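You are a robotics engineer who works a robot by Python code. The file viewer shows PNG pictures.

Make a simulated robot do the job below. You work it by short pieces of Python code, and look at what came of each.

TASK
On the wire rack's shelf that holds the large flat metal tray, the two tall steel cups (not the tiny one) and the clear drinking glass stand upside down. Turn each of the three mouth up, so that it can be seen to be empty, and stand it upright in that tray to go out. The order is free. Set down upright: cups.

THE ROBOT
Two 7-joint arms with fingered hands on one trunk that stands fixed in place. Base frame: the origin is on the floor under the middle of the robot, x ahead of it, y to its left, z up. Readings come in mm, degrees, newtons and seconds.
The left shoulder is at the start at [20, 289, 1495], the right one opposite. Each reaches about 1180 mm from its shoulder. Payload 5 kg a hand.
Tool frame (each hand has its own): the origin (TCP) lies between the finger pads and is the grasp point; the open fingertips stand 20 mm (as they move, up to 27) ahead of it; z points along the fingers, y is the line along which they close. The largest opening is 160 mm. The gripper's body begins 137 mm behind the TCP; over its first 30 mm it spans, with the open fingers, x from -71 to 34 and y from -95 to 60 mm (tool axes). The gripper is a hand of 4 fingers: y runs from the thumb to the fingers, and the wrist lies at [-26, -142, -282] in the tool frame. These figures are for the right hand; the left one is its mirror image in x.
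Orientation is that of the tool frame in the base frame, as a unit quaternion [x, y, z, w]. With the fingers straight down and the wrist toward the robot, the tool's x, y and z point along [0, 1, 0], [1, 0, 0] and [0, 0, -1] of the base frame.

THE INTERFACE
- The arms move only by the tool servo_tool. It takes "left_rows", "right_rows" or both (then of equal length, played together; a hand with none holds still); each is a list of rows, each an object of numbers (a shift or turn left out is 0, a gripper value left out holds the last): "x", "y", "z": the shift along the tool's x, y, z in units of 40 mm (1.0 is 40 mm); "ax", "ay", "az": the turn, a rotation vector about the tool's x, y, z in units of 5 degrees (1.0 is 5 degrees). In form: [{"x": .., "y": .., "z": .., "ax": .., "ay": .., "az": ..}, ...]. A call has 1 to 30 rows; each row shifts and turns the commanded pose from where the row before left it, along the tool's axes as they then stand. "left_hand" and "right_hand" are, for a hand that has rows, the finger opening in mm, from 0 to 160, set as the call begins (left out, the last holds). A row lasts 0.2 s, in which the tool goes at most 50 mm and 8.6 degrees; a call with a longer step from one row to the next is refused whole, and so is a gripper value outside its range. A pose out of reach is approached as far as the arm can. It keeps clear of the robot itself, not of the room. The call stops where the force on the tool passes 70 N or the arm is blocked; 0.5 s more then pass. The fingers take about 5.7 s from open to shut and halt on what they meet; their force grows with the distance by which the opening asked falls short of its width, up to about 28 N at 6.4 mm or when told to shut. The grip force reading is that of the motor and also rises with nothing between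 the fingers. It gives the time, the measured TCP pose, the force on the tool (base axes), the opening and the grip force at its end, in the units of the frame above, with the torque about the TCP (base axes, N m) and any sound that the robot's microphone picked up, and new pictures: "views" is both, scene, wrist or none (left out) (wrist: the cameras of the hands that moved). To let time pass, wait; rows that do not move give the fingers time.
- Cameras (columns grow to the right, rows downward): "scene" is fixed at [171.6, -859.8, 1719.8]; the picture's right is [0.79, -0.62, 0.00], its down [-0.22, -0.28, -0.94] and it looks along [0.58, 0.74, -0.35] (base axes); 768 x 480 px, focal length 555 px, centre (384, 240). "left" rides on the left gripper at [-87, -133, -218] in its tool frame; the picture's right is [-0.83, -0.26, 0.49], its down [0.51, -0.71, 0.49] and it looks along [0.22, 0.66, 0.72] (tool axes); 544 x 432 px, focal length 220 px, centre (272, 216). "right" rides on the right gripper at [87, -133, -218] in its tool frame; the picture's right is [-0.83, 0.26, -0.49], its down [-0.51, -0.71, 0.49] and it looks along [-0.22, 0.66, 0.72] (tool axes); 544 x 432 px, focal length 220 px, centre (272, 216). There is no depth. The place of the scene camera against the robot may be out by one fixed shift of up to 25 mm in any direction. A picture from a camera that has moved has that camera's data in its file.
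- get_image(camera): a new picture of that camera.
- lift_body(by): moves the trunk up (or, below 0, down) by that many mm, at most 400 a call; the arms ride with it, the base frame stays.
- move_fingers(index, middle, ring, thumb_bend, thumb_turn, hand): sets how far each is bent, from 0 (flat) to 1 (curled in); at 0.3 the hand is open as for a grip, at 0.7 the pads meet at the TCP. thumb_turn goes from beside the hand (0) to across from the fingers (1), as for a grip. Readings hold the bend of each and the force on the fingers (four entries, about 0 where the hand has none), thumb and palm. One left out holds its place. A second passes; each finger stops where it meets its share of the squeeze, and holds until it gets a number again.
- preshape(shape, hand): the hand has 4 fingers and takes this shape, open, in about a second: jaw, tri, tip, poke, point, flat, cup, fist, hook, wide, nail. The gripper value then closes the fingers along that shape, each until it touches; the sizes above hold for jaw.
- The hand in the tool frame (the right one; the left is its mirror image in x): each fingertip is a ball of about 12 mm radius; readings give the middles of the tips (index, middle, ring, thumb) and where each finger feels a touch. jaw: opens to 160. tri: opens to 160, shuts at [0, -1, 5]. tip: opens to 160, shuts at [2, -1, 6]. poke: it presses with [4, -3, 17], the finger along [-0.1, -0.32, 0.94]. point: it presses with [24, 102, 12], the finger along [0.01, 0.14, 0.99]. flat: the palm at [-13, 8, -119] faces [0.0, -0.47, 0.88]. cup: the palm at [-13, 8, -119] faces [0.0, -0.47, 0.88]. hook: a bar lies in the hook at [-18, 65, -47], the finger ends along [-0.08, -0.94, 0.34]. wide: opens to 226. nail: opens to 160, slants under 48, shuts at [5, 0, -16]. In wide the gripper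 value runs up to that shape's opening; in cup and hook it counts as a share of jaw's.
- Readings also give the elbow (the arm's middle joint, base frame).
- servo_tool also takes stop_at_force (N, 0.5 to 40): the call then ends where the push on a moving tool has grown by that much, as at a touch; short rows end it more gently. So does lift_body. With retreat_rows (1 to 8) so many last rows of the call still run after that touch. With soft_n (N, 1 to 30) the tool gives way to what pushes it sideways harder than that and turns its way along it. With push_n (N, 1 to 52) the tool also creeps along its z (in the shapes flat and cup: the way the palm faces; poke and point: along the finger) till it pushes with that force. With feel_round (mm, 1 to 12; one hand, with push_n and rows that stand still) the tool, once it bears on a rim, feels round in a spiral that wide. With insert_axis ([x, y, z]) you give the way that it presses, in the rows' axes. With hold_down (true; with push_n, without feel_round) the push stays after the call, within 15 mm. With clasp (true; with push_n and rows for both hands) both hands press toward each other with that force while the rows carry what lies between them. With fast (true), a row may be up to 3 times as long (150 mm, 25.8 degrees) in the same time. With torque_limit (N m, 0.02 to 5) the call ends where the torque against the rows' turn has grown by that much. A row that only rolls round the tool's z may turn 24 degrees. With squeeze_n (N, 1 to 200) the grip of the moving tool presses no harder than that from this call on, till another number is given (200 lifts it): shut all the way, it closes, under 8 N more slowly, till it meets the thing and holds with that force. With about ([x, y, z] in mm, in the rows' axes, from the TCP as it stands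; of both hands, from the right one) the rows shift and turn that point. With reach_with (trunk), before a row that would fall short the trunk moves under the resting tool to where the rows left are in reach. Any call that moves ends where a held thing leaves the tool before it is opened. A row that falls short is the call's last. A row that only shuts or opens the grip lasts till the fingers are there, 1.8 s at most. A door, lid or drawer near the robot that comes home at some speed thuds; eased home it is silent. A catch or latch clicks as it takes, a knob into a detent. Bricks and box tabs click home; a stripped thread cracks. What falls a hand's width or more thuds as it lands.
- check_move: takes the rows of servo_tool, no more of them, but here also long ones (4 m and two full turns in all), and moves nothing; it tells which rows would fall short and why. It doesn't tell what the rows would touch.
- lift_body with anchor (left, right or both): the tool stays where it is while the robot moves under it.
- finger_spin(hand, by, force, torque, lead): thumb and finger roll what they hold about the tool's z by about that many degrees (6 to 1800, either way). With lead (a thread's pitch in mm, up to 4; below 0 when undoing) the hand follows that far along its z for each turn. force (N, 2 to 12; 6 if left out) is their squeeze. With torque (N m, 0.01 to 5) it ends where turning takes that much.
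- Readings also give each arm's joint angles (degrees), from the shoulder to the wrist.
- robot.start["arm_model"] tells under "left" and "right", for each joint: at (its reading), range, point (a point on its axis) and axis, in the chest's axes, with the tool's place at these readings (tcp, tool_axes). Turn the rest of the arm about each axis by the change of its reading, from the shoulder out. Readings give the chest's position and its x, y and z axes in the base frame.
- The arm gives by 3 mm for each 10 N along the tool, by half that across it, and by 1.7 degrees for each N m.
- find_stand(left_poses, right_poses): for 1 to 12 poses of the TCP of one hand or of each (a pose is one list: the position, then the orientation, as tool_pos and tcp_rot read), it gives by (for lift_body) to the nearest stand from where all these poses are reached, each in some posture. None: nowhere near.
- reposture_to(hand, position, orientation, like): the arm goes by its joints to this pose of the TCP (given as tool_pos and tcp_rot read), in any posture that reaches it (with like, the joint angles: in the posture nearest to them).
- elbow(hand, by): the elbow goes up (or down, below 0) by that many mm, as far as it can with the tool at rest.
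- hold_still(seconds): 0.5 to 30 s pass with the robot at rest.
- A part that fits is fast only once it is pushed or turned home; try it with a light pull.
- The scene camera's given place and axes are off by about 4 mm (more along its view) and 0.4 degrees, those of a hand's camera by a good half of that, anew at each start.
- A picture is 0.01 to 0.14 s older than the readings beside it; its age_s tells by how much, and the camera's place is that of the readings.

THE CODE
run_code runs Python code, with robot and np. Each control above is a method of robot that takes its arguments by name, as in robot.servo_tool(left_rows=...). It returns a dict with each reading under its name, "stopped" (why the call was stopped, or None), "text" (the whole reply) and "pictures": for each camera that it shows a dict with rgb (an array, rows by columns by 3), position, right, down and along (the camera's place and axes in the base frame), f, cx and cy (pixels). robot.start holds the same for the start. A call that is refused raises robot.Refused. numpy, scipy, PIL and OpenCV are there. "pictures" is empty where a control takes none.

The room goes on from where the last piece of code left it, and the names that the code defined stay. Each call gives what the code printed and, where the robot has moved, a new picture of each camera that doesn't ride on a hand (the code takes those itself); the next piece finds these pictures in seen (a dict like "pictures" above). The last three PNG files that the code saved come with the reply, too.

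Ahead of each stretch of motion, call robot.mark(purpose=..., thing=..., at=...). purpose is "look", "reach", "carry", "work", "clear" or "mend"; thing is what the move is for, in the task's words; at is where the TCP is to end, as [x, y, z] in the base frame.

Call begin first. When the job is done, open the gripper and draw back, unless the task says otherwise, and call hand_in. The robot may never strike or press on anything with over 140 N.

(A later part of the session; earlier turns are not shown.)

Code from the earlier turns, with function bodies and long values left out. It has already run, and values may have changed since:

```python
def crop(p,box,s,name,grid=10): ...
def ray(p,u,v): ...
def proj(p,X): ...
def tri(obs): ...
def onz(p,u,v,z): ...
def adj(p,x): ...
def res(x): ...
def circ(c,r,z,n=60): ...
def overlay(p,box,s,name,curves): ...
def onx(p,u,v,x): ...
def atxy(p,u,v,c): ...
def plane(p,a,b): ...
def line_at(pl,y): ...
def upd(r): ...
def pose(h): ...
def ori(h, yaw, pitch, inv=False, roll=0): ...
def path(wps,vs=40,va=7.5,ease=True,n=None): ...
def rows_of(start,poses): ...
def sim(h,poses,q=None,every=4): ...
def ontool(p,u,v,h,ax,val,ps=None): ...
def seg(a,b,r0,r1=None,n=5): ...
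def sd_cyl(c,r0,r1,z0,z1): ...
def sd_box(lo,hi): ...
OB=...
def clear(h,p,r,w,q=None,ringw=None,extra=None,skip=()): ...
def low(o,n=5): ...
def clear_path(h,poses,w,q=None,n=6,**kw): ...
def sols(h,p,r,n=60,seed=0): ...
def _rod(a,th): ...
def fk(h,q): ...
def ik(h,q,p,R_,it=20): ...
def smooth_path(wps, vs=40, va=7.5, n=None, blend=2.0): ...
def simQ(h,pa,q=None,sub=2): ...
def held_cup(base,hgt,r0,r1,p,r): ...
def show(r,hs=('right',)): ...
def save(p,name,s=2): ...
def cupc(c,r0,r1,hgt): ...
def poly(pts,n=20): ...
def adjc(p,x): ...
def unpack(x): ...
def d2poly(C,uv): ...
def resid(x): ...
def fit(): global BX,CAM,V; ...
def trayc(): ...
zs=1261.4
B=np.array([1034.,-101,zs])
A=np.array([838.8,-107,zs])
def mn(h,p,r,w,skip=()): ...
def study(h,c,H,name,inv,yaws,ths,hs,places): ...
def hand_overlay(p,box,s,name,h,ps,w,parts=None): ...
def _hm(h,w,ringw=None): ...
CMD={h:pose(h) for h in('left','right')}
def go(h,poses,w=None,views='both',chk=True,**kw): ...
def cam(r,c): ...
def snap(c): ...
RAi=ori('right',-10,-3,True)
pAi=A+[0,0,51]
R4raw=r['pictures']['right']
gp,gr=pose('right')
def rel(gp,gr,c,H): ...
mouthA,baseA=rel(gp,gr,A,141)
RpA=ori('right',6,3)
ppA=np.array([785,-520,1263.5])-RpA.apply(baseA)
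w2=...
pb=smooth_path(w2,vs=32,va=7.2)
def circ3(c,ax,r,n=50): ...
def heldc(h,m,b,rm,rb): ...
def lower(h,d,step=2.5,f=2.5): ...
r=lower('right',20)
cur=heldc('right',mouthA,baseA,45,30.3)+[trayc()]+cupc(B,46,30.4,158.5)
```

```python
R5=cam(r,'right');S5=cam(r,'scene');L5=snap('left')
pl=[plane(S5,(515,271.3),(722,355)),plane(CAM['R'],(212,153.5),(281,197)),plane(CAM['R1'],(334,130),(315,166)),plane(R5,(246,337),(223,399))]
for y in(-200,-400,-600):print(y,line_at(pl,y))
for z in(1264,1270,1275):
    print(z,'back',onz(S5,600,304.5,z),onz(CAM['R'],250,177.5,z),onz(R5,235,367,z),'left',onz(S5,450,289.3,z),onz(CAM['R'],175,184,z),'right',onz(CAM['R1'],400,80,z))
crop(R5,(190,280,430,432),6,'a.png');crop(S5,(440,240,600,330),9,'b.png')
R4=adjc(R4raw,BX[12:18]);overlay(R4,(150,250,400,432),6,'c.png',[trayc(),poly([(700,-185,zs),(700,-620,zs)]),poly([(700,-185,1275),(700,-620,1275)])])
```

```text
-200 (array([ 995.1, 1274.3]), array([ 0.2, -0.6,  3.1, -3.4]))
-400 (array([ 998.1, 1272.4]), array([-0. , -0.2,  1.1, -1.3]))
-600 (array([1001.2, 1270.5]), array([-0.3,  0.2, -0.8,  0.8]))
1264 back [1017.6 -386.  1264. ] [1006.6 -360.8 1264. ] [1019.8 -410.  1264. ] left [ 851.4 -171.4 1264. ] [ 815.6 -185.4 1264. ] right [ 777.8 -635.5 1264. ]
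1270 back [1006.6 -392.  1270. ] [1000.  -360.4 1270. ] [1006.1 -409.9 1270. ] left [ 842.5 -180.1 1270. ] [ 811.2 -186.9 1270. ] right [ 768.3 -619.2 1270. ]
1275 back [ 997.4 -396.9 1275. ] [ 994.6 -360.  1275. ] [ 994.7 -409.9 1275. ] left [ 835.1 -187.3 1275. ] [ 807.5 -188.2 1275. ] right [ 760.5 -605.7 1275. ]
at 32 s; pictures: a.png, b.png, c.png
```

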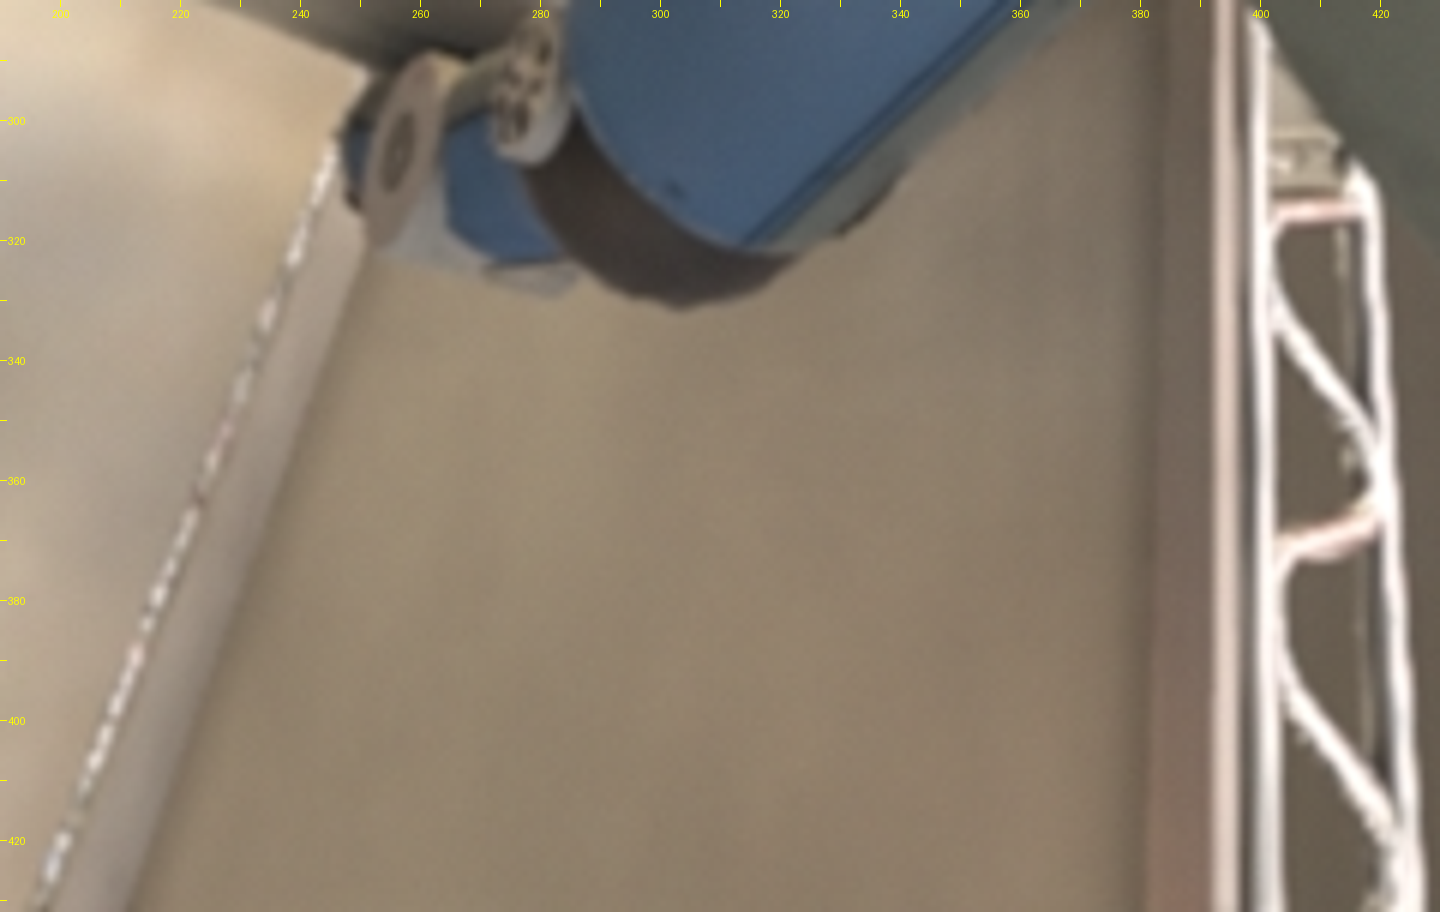

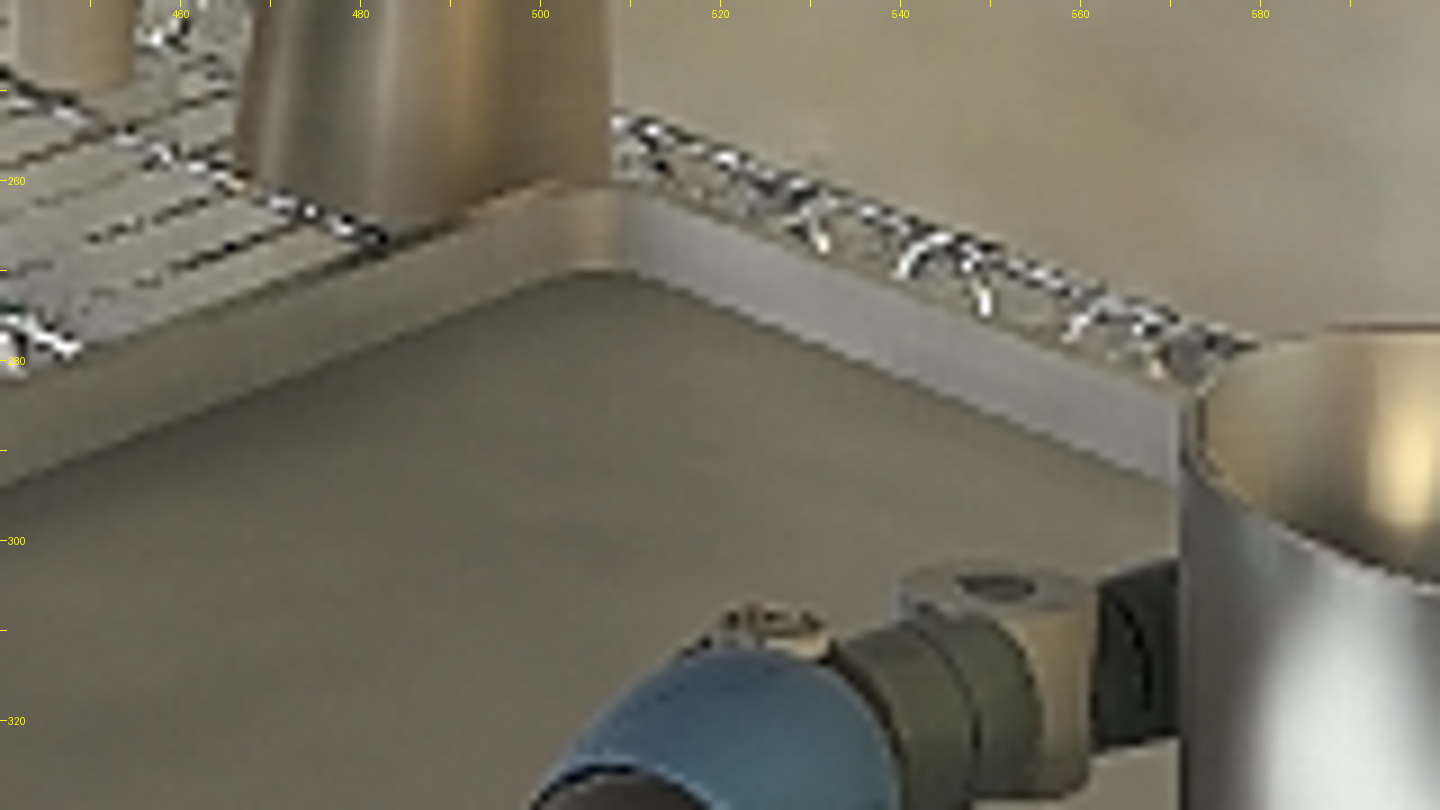

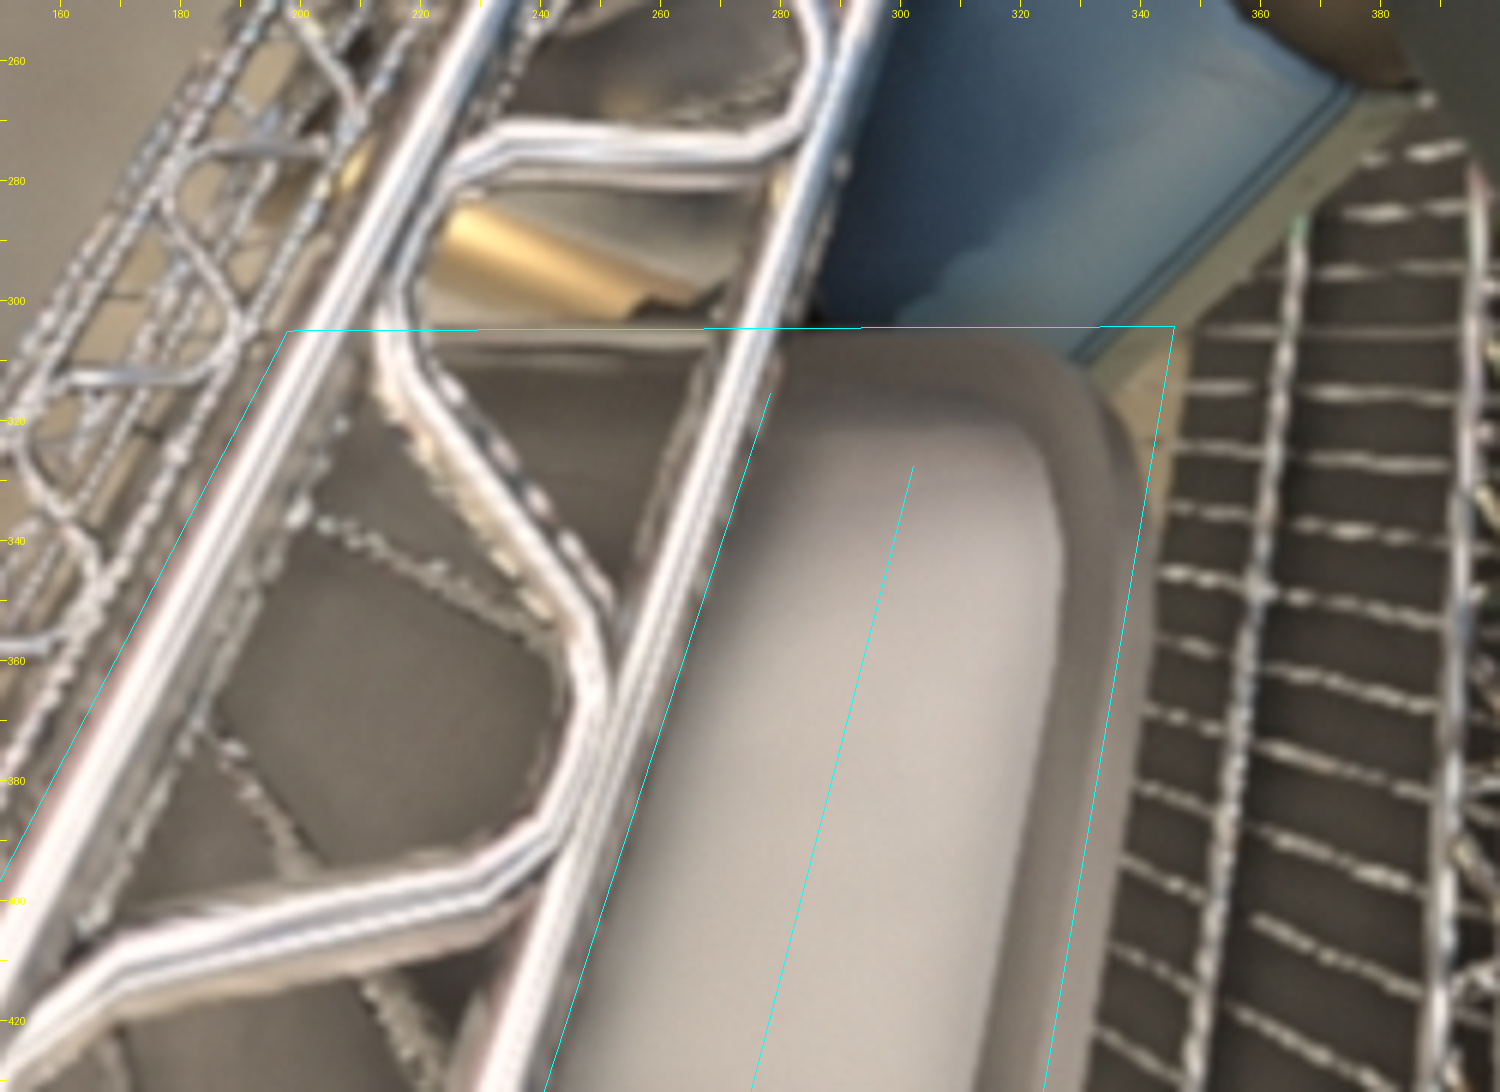

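```python
p,r_=CMD['right'];t=(p-[0,0,1.2],r_)
r=go('right',[t,t,t],views='none')
```

```text
t 32.3 stopped None {'left_mean force': [0.26, -0.35, 0.14], 'right_mean force': [0.28, 0.3, 1.62], 'right_touch': [[11.4, 40.2, 2.6], [-17.5, 36.5, 2.2], [-47.1, 33.8, 1.8], [0.5, -39.5, -0.4]], "right joints allow a turn about the tool's z of": [160.0, -360.0]} chest [8.8, -2.2, 1493.3]
right {'tool_pos': [785.3, -517.1, 1363.7], 'tcp_rot': [0.724, 0.039, 0.688, -0.037], 'wrist_force': [1.1, 0.3, 2.3], 'torque': [-0.07, 0.03, 0.01], 'width': 70.1, 'finger_force': 18.6, 'shape': 'jaw', 'bend': [0.52, 0.53, 0.55, 0.53, 1.0], 'finger forces': [8.4, 6.5, 2.2, 0.0, 16.4, 0.1], 'fingertips': [[10.2, 47.9, 5.8], [-19.4, 45.9, 5.4], [-47.4, 44.6, 0.4], [-0.7, -49.7, 4.0]], 'joint angles': [100.2, 67.0, 58.1, 119.6, -8.2, 83.6, 19.7], 'elbow': [221.4, -689.5, 1512.9]}
  off [-0.7  1.9  0.9] [-0.06, -0.33, 0.08]
at 32 s; pictures: scene
```

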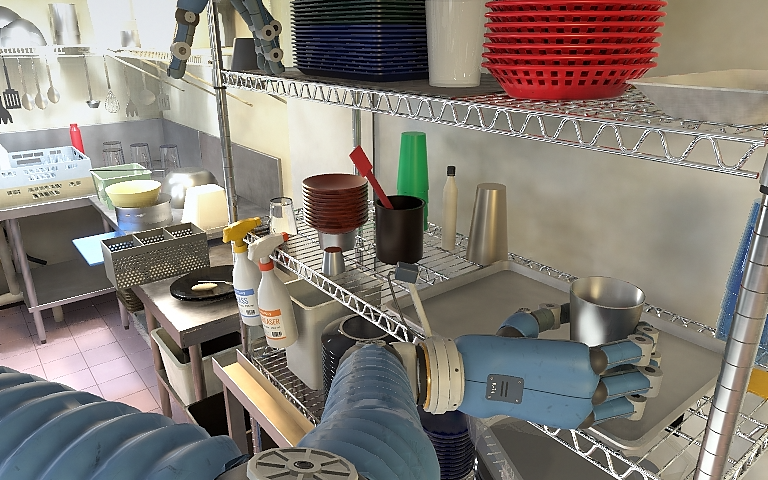

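```python
zf=1274.5
OB['floor']=sd_box((700,-622,zs),(1005,-186,zf))
p,r_=CMD['right']
robot.mark(purpose='clear',thing='near tall steel cup',at=(p-r_.apply([0,0,85])).tolist())
r=upd(robot.servo_tool(right_rows=[{}],right_hand=104,views='both'));show(r)
A2=np.array([783,-518,zf]);OB['A']=sd_cyl(A2,30.3,45,zf,zf+141)
cur=cupc(A2,30.3,45,141)+cupc(B,46,30.4,158.5)+[trayc()]
overlay(cam(r,'scene'),(400,150,768,480),4,'a.png',cur);overlay(cam(r,'right'),(100,50,450,400),3,'b.png',cur)
for y in(40,45,50):
  for th,hh in((4,102),(8,98),(12,95)):
    print(y,th,hh,low(clear('right',B+[0,0,hh],ori('right',y,th),96),5))
for th,hh in((4,102),(8,98),(12,95)):
    print(th,hh,[mn('right',np.array([750,-370,zf+158.5-hh]),ori('right',y,-th,True),96) for y in(-10,0,10,20)])
```

```text
t 33.7 stopped None {'left_mean force': [0.03, -0.06, 0.07], 'right_mean force': [0.42, 0.12, 1.02], "right joints allow a turn about the tool's z of": [160.0, -360.0]} chest [8.9, -2.4, 1493.3]
right {'tool_pos': [783.2, -518.4, 1363.4], 'tcp_rot': [0.725, 0.038, 0.687, -0.037], 'wrist_force': [0.0, -0.1, 0.2], 'torque': [-0.02, 0.02, 0.0], 'width': 102.8, 'finger_force': 0.0, 'shape': 'jaw', 'bend': [0.44, 0.44, 0.44, 0.44, 0.99], 'finger forces': [0.0, 0.1, 0.0, 0.0, 0.1, 0.0], 'fingertips': [[10.9, 63.7, 6.7], [-18.3, 64.0, 6.3], [-47.7, 65.2, 0.2], [-0.4, -65.8, 4.6]], 'joint angles': [100.2, 67.0, 58.1, 119.6, -8.1, 83.6, 19.7], 'elbow': [221.4, -689.5, 1512.9]}
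40 4 102 [('B', (7.6, 'ring')), ('rimL', (11.0, 'wrist')), ('bottle', (11.6, 'thumb')), ('rimB', (17.4, 'ring')), ('rimF', (19.1, 'wrist'))]
40 8 98 [('B', (7.5, 'ring')), ('bottle', (11.6, 'thumb')), ('rimB', (18.1, 'ring')), ('wall', (19.2, 'index')), ('rimL', (20.5, 'palm'))]
40 12 95 [('B', (7.7, 'ring')), ('bottle', (11.6, 'thumb')), ('wall', (18.7, 'index')), ('rimB', (19.6, 'ring')), ('rimL', (22.1, 'ring'))]
45 4 102 [('B', (7.6, 'ring')), ('rimL', (11.2, 'wrist')), ('bottle', (15.6, 'thumb')), ('wall', (16.3, 'index')), ('rimB', (19.1, 'ring'))]
45 8 98 [('B', (7.5, 'ring')), ('bottle', (15.6, 'thumb')), ('wall', (15.8, 'index')), ('rimB', (19.9, 'ring')), ('rimL', (21.8, 'wrist'))]
45 12 95 [('B', (7.7, 'ring')), ('wall', (15.3, 'index')), ('bottle', (15.7, 'thumb')), ('rimB', (21.2, 'ring')), ('rimL', (25.6, 'ring'))]
50 4 102 [('B', (7.6, 'ring')), ('wall', (13.2, 'index')), ('rimL', (14.8, 'wrist')), ('rimB', (19.2, 'ring')), ('bottle', (20.1, 'thumb'))]
50 8 98 [('B', (7.5, 'ring')), ('wall', (12.7, 'index')), ('bottle', (20.2, 'thumb')), ('rimB', (22.1, 'ring')), ('rimL', (25.0, 'wrist'))]
50 12 95 [('B', (7.7, 'ring')), ('wall', (12.3, 'index')), ('bottle', (20.2, 'thumb')), ('rimB', (24.8, 'ring')), ('rimL', (29.0, 'ring'))]
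4 102 [(12.1, 'rimF', 'index'), (12.4, 'rimF', 'index'), (13.1, 'rimF', 'index'), (12.8, 'rimF', 'thumb')]
8 98 [(11.0, 'rimF', 'index'), (11.6, 'rimF', 'index'), (11.9, 'rimF', 'thumb'), (10.2, 'rimF', 'thumb')]
12 95 [(8.0, 'rimF', 'index'), (9.9, 'rimF', 'index'), (9.6, 'rimF', 'thumb'), (6.7, 'rimF', 'thumb')]
at 34 s; pictures: scene, a.png, b.png
```

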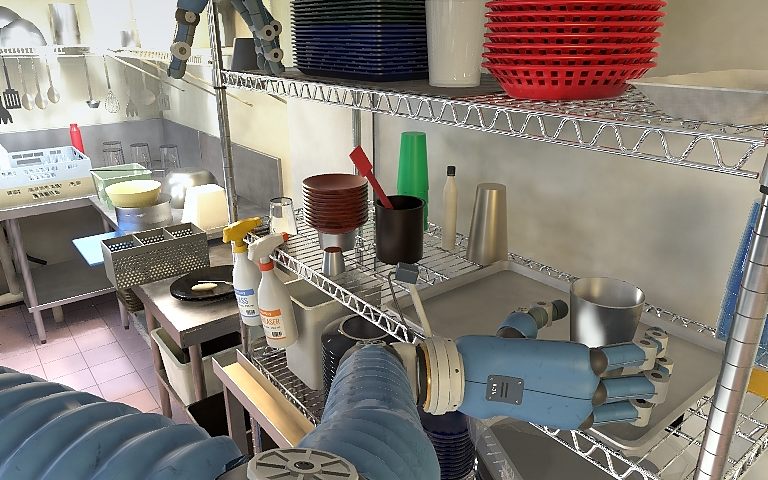

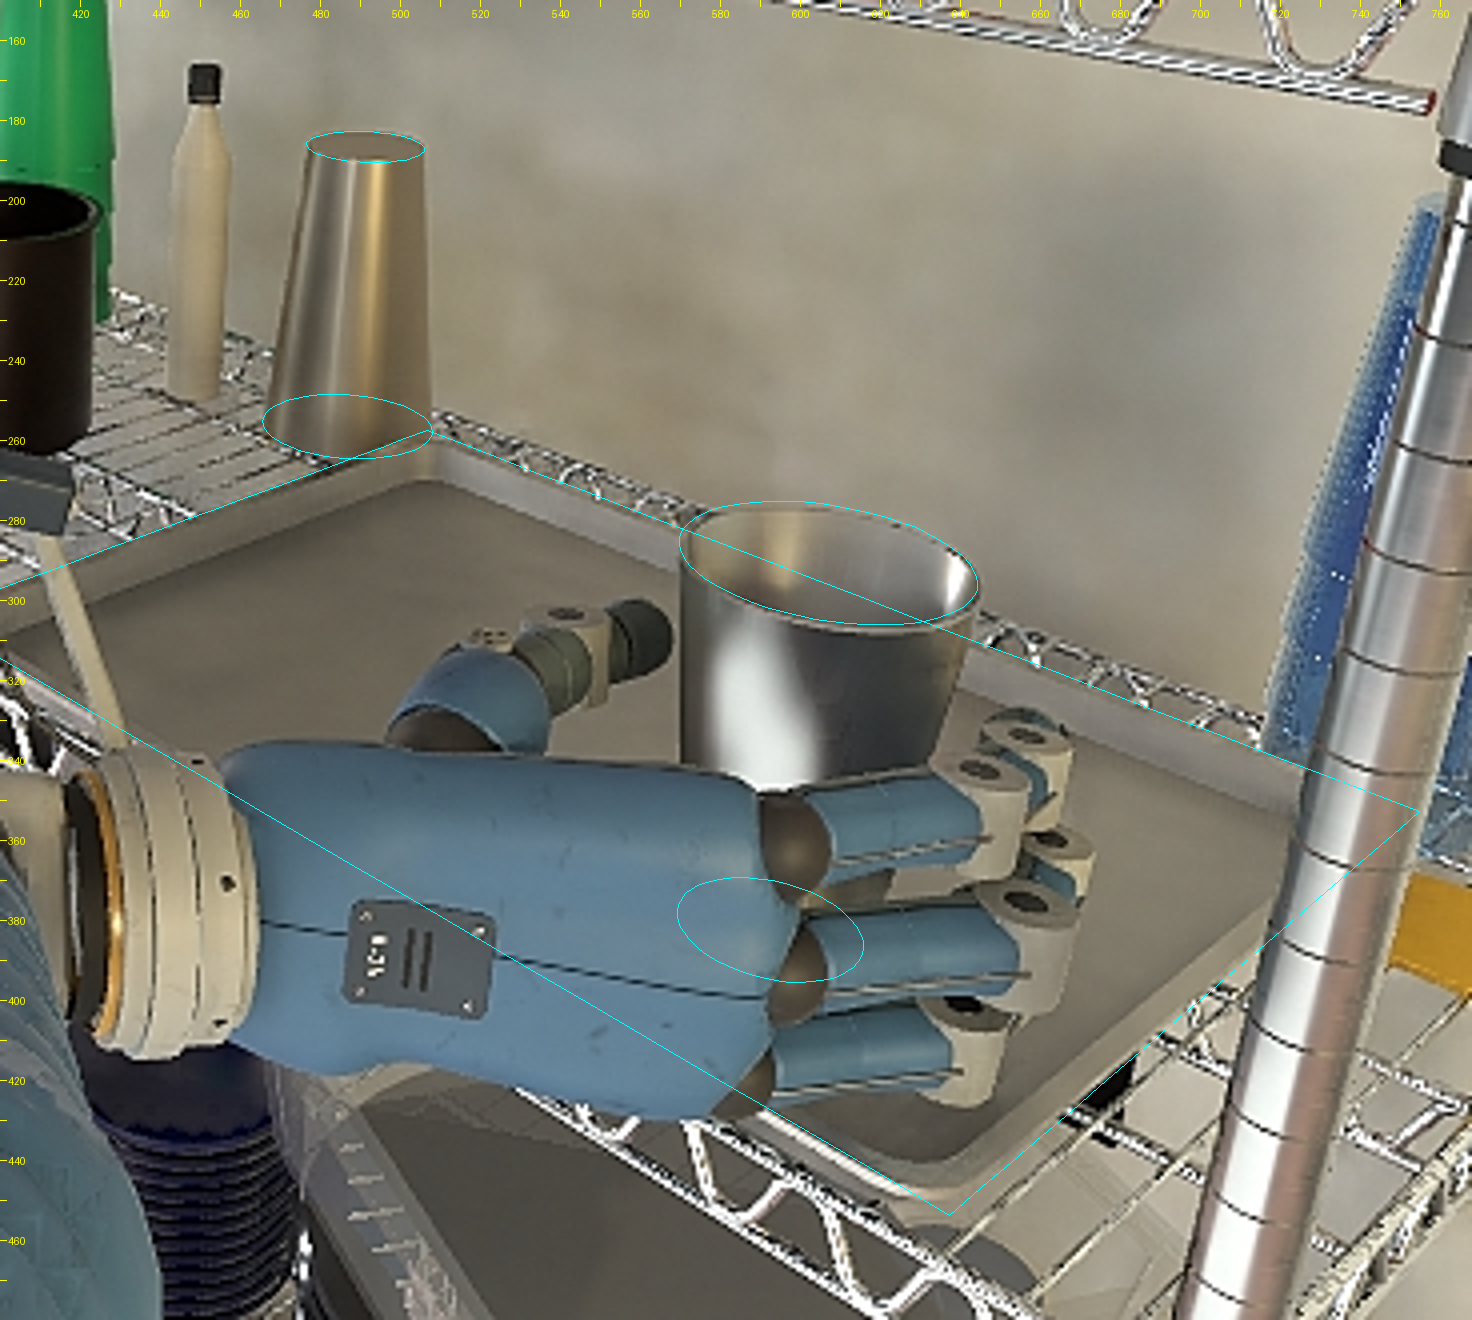

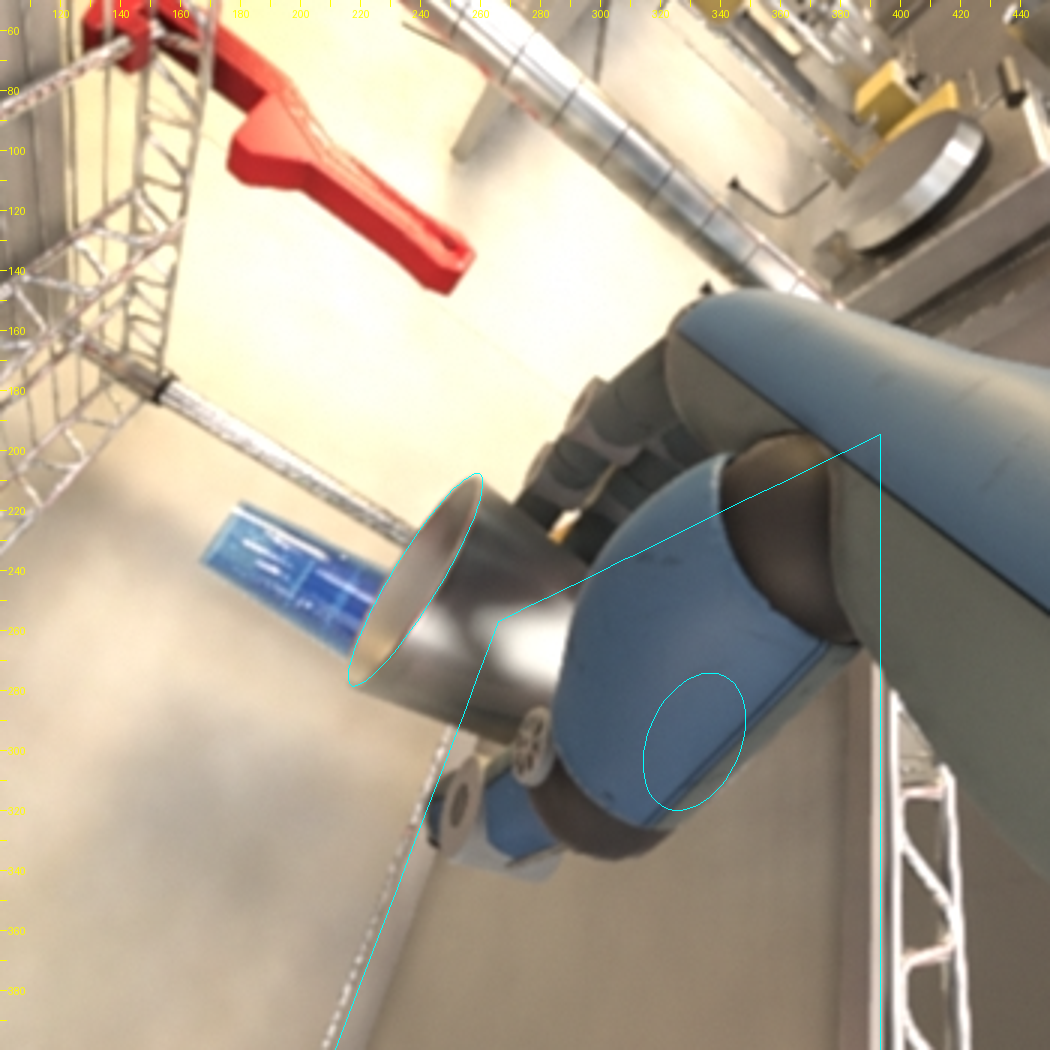

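```python
OB['red']=sd_box((740,-730,1400),(860,-670,1650))
RB=ori('right',46,8);pB=B+[0,0,94];preB=pB-RB.apply([0,0,80])+[0,0,12]
p,r_=CMD['right']
w1=[(p,r_),(p-r_.apply([0,0,100])+[0,0,8],r_),(np.array([690,-385,1385.]),ori('right',14,5)),(np.array([830,-265,1385.]),ori('right',36,8)),(preB,RB)]
pa=smooth_path(w1,vs=32,blend=1.2);print(len(pa),clear_path('right',pa,103))
RpB=ori('right',3,-8,True);ppB=np.array([755,-368,zf+158.5-94])
w2=[(pB,RB),(pB+[-8,-8,48],RB),(np.array([900,-215,1425.]),ori('right',36,10,roll=-30)),(np.array([790,-290,1440.]),ori('right',22,15,roll=-95)),(np.array([755,-355,1415.]),ori('right',5,-5,roll=-170)),(ppB+[0,0,34],RpB),(ppB+[0,0,12],RpB)]
Q,E=simQ('right',pa+[(pB,RB)]);print(Q[-1],E);pb=smooth_path(w2,vs=32,va=7.3);print(len(pb));sim('right',pb,Q[-1])
print(clear_path('right',pb[2:-3],80,Q[-1],extra=held_cup(B,158.5,46,31,pB,RB),skip=('B',),n=8))
c=robot.check_move(right_rows=rows_of(CMD['right'],w1[1:]+w2))['text'];print(c)
```

```text
20 [('A', (10.0, 'thumb', 0)), ('rimR', (18.0, 'ring', 0)), ('rimF', (18.2, 'ring', 0)), ('floor', (28.7, 'ring', 0)), ('rimB', (31.5, 'ring', 19)), ('rimL', (37.2, 'ring', 19))]
[94.7 26.6 65.5 75.8 -6.1 39.2 20.3] 1.1673104788417969e-05
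30
0 [96. 27. 65. 77. -4. 39. 19.] el [ 440. -468. 1519.] wr [ 732. -208. 1384.] 
4 [102.  38.  60.  95. -13.  52.  12.] el [ 396. -542. 1553.] wr [ 655. -257. 1399.] 
8 [107.  48.  51. 108. -31.  62.  -1.] el [ 341. -606. 1564.] wr [ 580. -326. 1374.] 
12 [114.  55.  42. 112. -50.  61. -15.] el [ 293. -643. 1579.] wr [ 545. -390. 1369.] 
16 [122.  61.  33. 114. -67.  56. -30.] el [ 243. -673. 1590.] wr [ 518. -448. 1377.] 
20 [128.  63.  27. 114. -79.  52. -47.] el [ 217. -684. 1598.] wr [ 508. -484. 1381.] 
24 [135.  65.  20. 114. -90.  46. -66.] el [ 193. -693. 1605.] wr [ 496. -512. 1388.] 
28 [133.  66.  17. 114. -93.  43. -90.] el [ 191. -696. 1596.] wr [ 480. -525. 1353.] 
29 [131.  66.  17. 113. -93.  44. -91.] el [ 199. -694. 1591.] wr [ 480. -525. 1338.] 
[('rimL', (6.8, 'held', 1)), ('rimB', (8.4, 'held', 1)), ('floor', (23.1, 'held', 2)), ('shelf', (25.6, 'held', 0)), ('wall', (47.8, 'held', 0)), ('bottle', (51.5, 'held', 0)), ('rimF', (53.4, 'wrist', 4)), ('A', (55.1, 'thumb', 24))]
every row is in reach
right fingertips at the last pose, as now bent (base frame): [[758.0, -303.0, 1341.0], [753.0, -304.0, 1370.0], [743.0, -303.0, 1398.0], [762.0, -433.0, 1351.0]]
at 34 s; pictures: scene
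```

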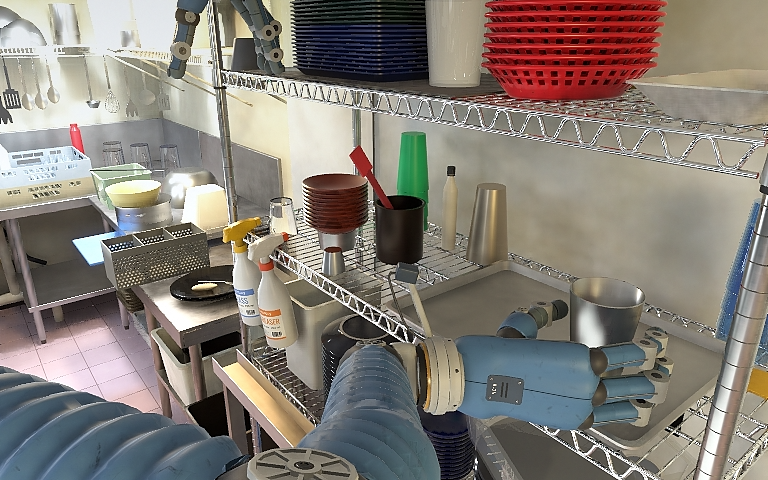

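```python
pa0=smooth_path(w1[:2],vs=32);pa=smooth_path(w1[1:],vs=36,blend=1.5)
print([clear('right',p,r_,103)['A'][0] for p,r_ in pa0+pa])
assert min(clear('right',p,r_,103)['A'][0] for p,r_ in pa)>18
r=go('right',pa0,views='none')
robot.mark(purpose='reach',thing='far tall steel cup',at=pB.tolist())
r=go('right',pa,98)
R6raw=r['pictures']['right']
cur=cupc(A2,30.3,45,141)+cupc(B,46,30.4,158.5)+[trayc()]+cupc((1005,-10,zs),15.4,9,189)
overlay(cam(r,'scene'),(400,150,768,480),4,'a.png',cur);overlay(cam(r,'right'),(100,130,400,400),5,'b.png',cur)
```

```text
[9.8, 15.2, 30.0, 45.7, 56.7, 44.5, 29.3, 21.6, 27.4, 38.7, 44.4, 39.4, 48.0, 67.2, 83.0, 94.3, 112.8, 135.2, 156.7, 167.4, 170.6]
t 35.3 stopped None {"right joints allow a turn about the tool's z of": [170.0, -170.0]} chest [7.5, -3.7, 1493.4]
right {'tool_pos': [686.4, -528.7, 1377.1], 'tcp_rot': [0.726, 0.039, 0.686, -0.037], 'wrist_force': [0.5, -0.5, -0.1], 'torque': [0.03, -0.02, -0.05], 'width': 102.9, 'finger_force': 0.1, 'shape': 'jaw', 'bend': [0.44, 0.44, 0.44, 0.44, 0.99], 'finger forces': [0.1, 0.0, 0.1, 0.1, 0.0, 0.0], 'fingertips': [[10.9, 63.7, 6.7], [-18.3, 64.0, 6.3], [-47.7, 65.2, 0.2], [-0.4, -65.8, 4.6]], 'joint angles': [103.2, 78.6, 55.2, 133.7, -12.2, 86.8, 15.6], 'elbow': [133.2, -723.3, 1500.9]}
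  off [-0.3  0.9  0.6] [-0.08, -0.0, 0.08]
t 39.7 stopped None {"right joints allow a turn about the tool's z of": [150.0, -120.0]} chest [12.2, -1.2, 1494.2]
right {'tool_pos': [978.5, -158.8, 1378.9], 'tcp_rot': [0.693, 0.294, 0.607, -0.256], 'wrist_force': [-0.6, 0.2, -0.5], 'torque': [-0.03, 0.02, 0.03], 'width': 97.5, 'finger_force': 0.0, 'shape': 'jaw', 'bend': [0.46, 0.46, 0.46, 0.46, 0.99], 'finger forces': [0.1, 0.0, 0.0, 0.1, 0.0, 0.0], 'fingertips': [[10.9, 60.5, 7.1], [-19.5, 60.5, 5.5], [-47.6, 61.5, 0.2], [-0.3, -62.8, 4.4]], 'joint angles': [98.6, 37.5, 64.2, 90.2, -7.3, 42.7, 19.5], 'elbow': [394.6, -537.2, 1534.5]}
  off [-0.5 -0.8  0.4] [0.19, -0.35, -0.13]
at 40 s; pictures: scene, a.png, b.png
```

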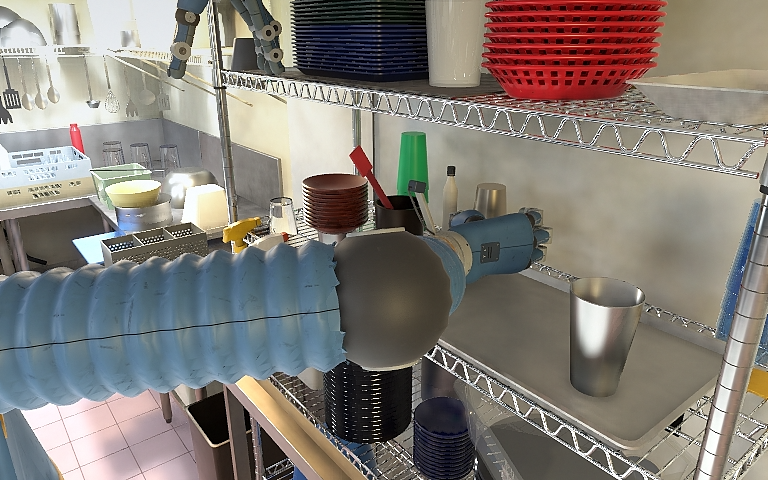

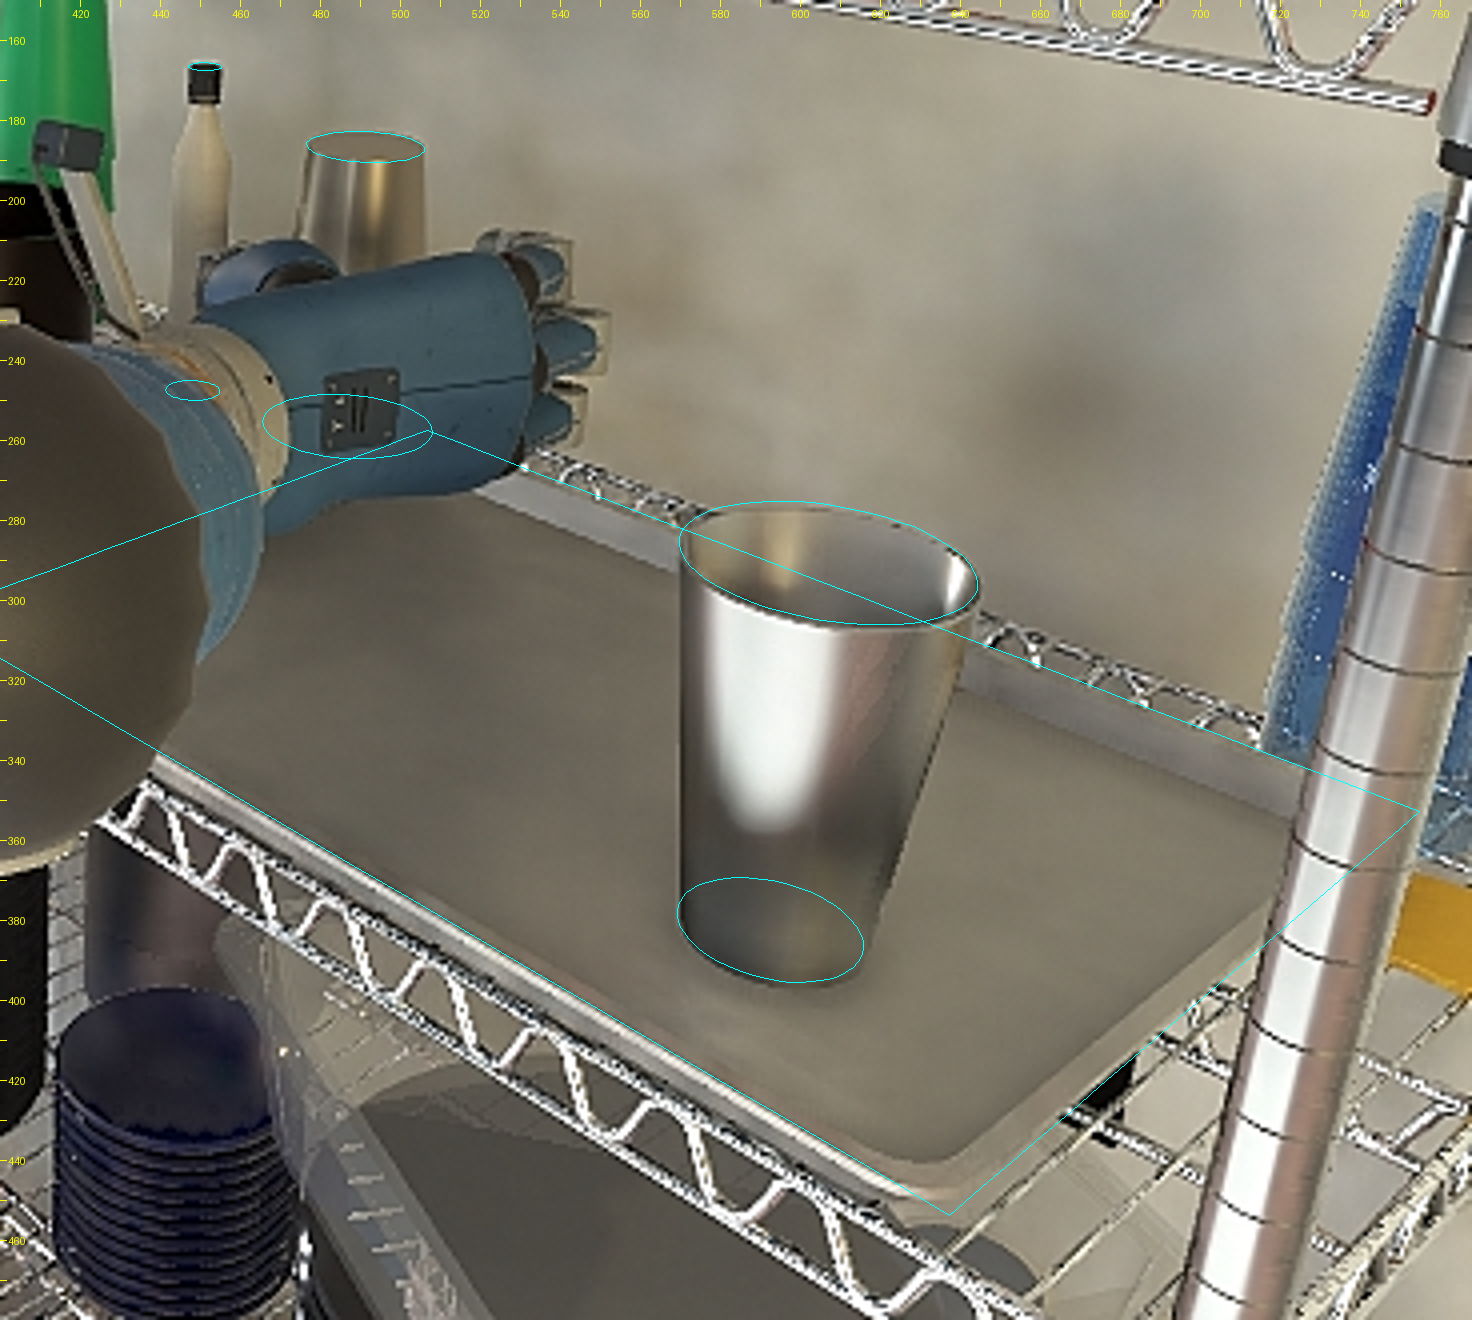

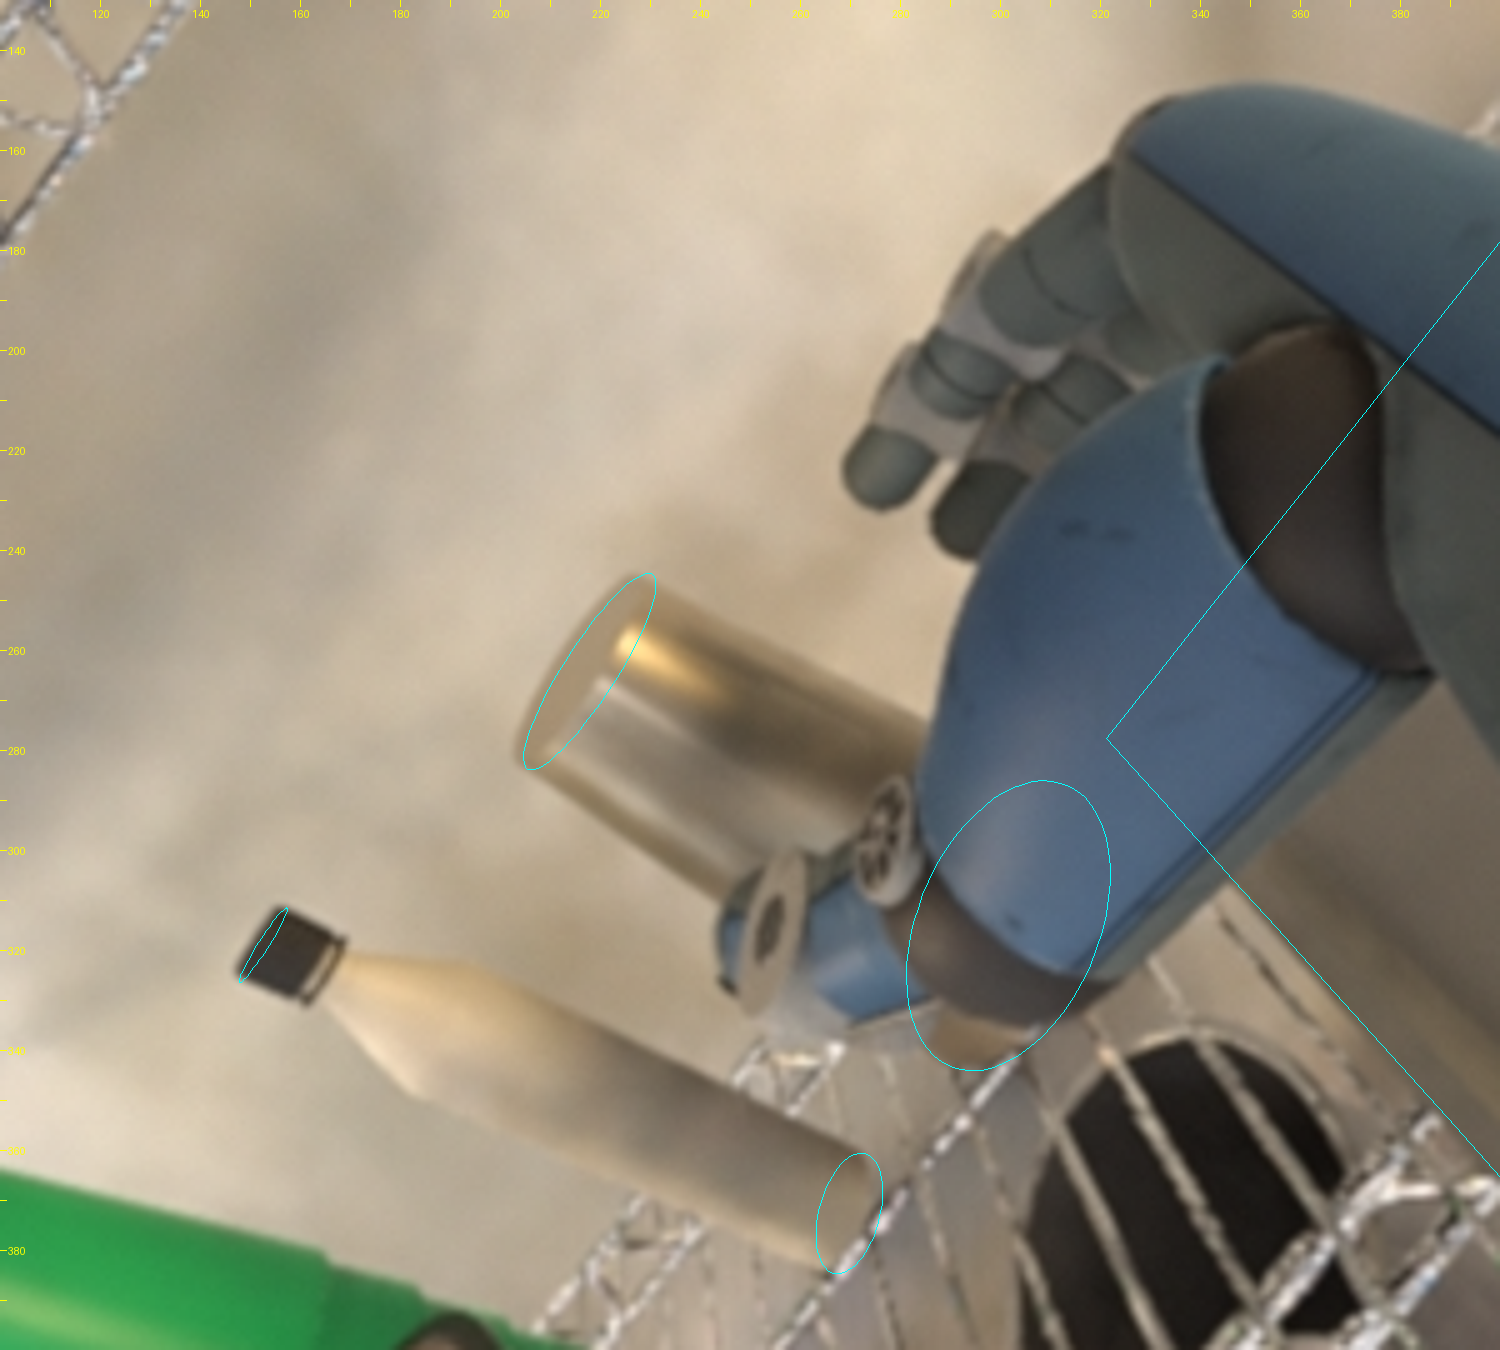

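```python
pa=smooth_path([CMD['right'],(pB,RB)],vs=15);print(len(pa),clear_path('right',pa,97))
r=go('right',pa)
cur=cupc(A2,30.3,45,140)+cupc(B,46,30.4,160.5)+[trayc()]+cupc((1005,-10,zs),15.4,9,189)
overlay(cam(r,'scene'),(400,130,600,300),6,'a.png',cur);overlay(cam(r,'right'),(100,130,400,400),5,'b.png',cur)
```

```text
7 [('B', (7.6, 'ring', 6)), ('wall', (14.8, 'index', 6)), ('bottle', (16.2, 'thumb', 6)), ('rimB', (16.7, 'ring', 6)), ('rimL', (18.1, 'wrist', 6)), ('floor', (27.1, 'palm', 6))]
t 41.6 stopped None {"right joints allow a turn about the tool's z of": [110.0, -90.0]} chest [12.7, 0.1, 1493.8]
right {'tool_pos': [1033.5, -99.5, 1355.0], 'tcp_rot': [0.693, 0.294, 0.607, -0.256], 'wrist_force': [-0.5, 0.6, 0.2], 'torque': [0.02, 0.0, -0.01], 'width': 97.5, 'finger_force': 0.0, 'shape': 'jaw', 'bend': [0.46, 0.46, 0.46, 0.46, 0.99], 'finger forces': [0.0, 0.1, 0.1, 0.0, 0.1, 0.0], 'fingertips': [[10.9, 60.5, 7.1], [-19.5, 60.5, 5.5], [-47.6, 61.5, 0.2], [-0.3, -62.8, 4.4]], 'joint angles': [94.9, 27.0, 65.1, 76.6, -7.1, 40.0, 21.5], 'elbow': [431.8, -465.5, 1513.5]}
  off [-0.5  1.5 -0.4] [0.19, -0.35, -0.13]
at 42 s; pictures: scene, a.png, b.png
```

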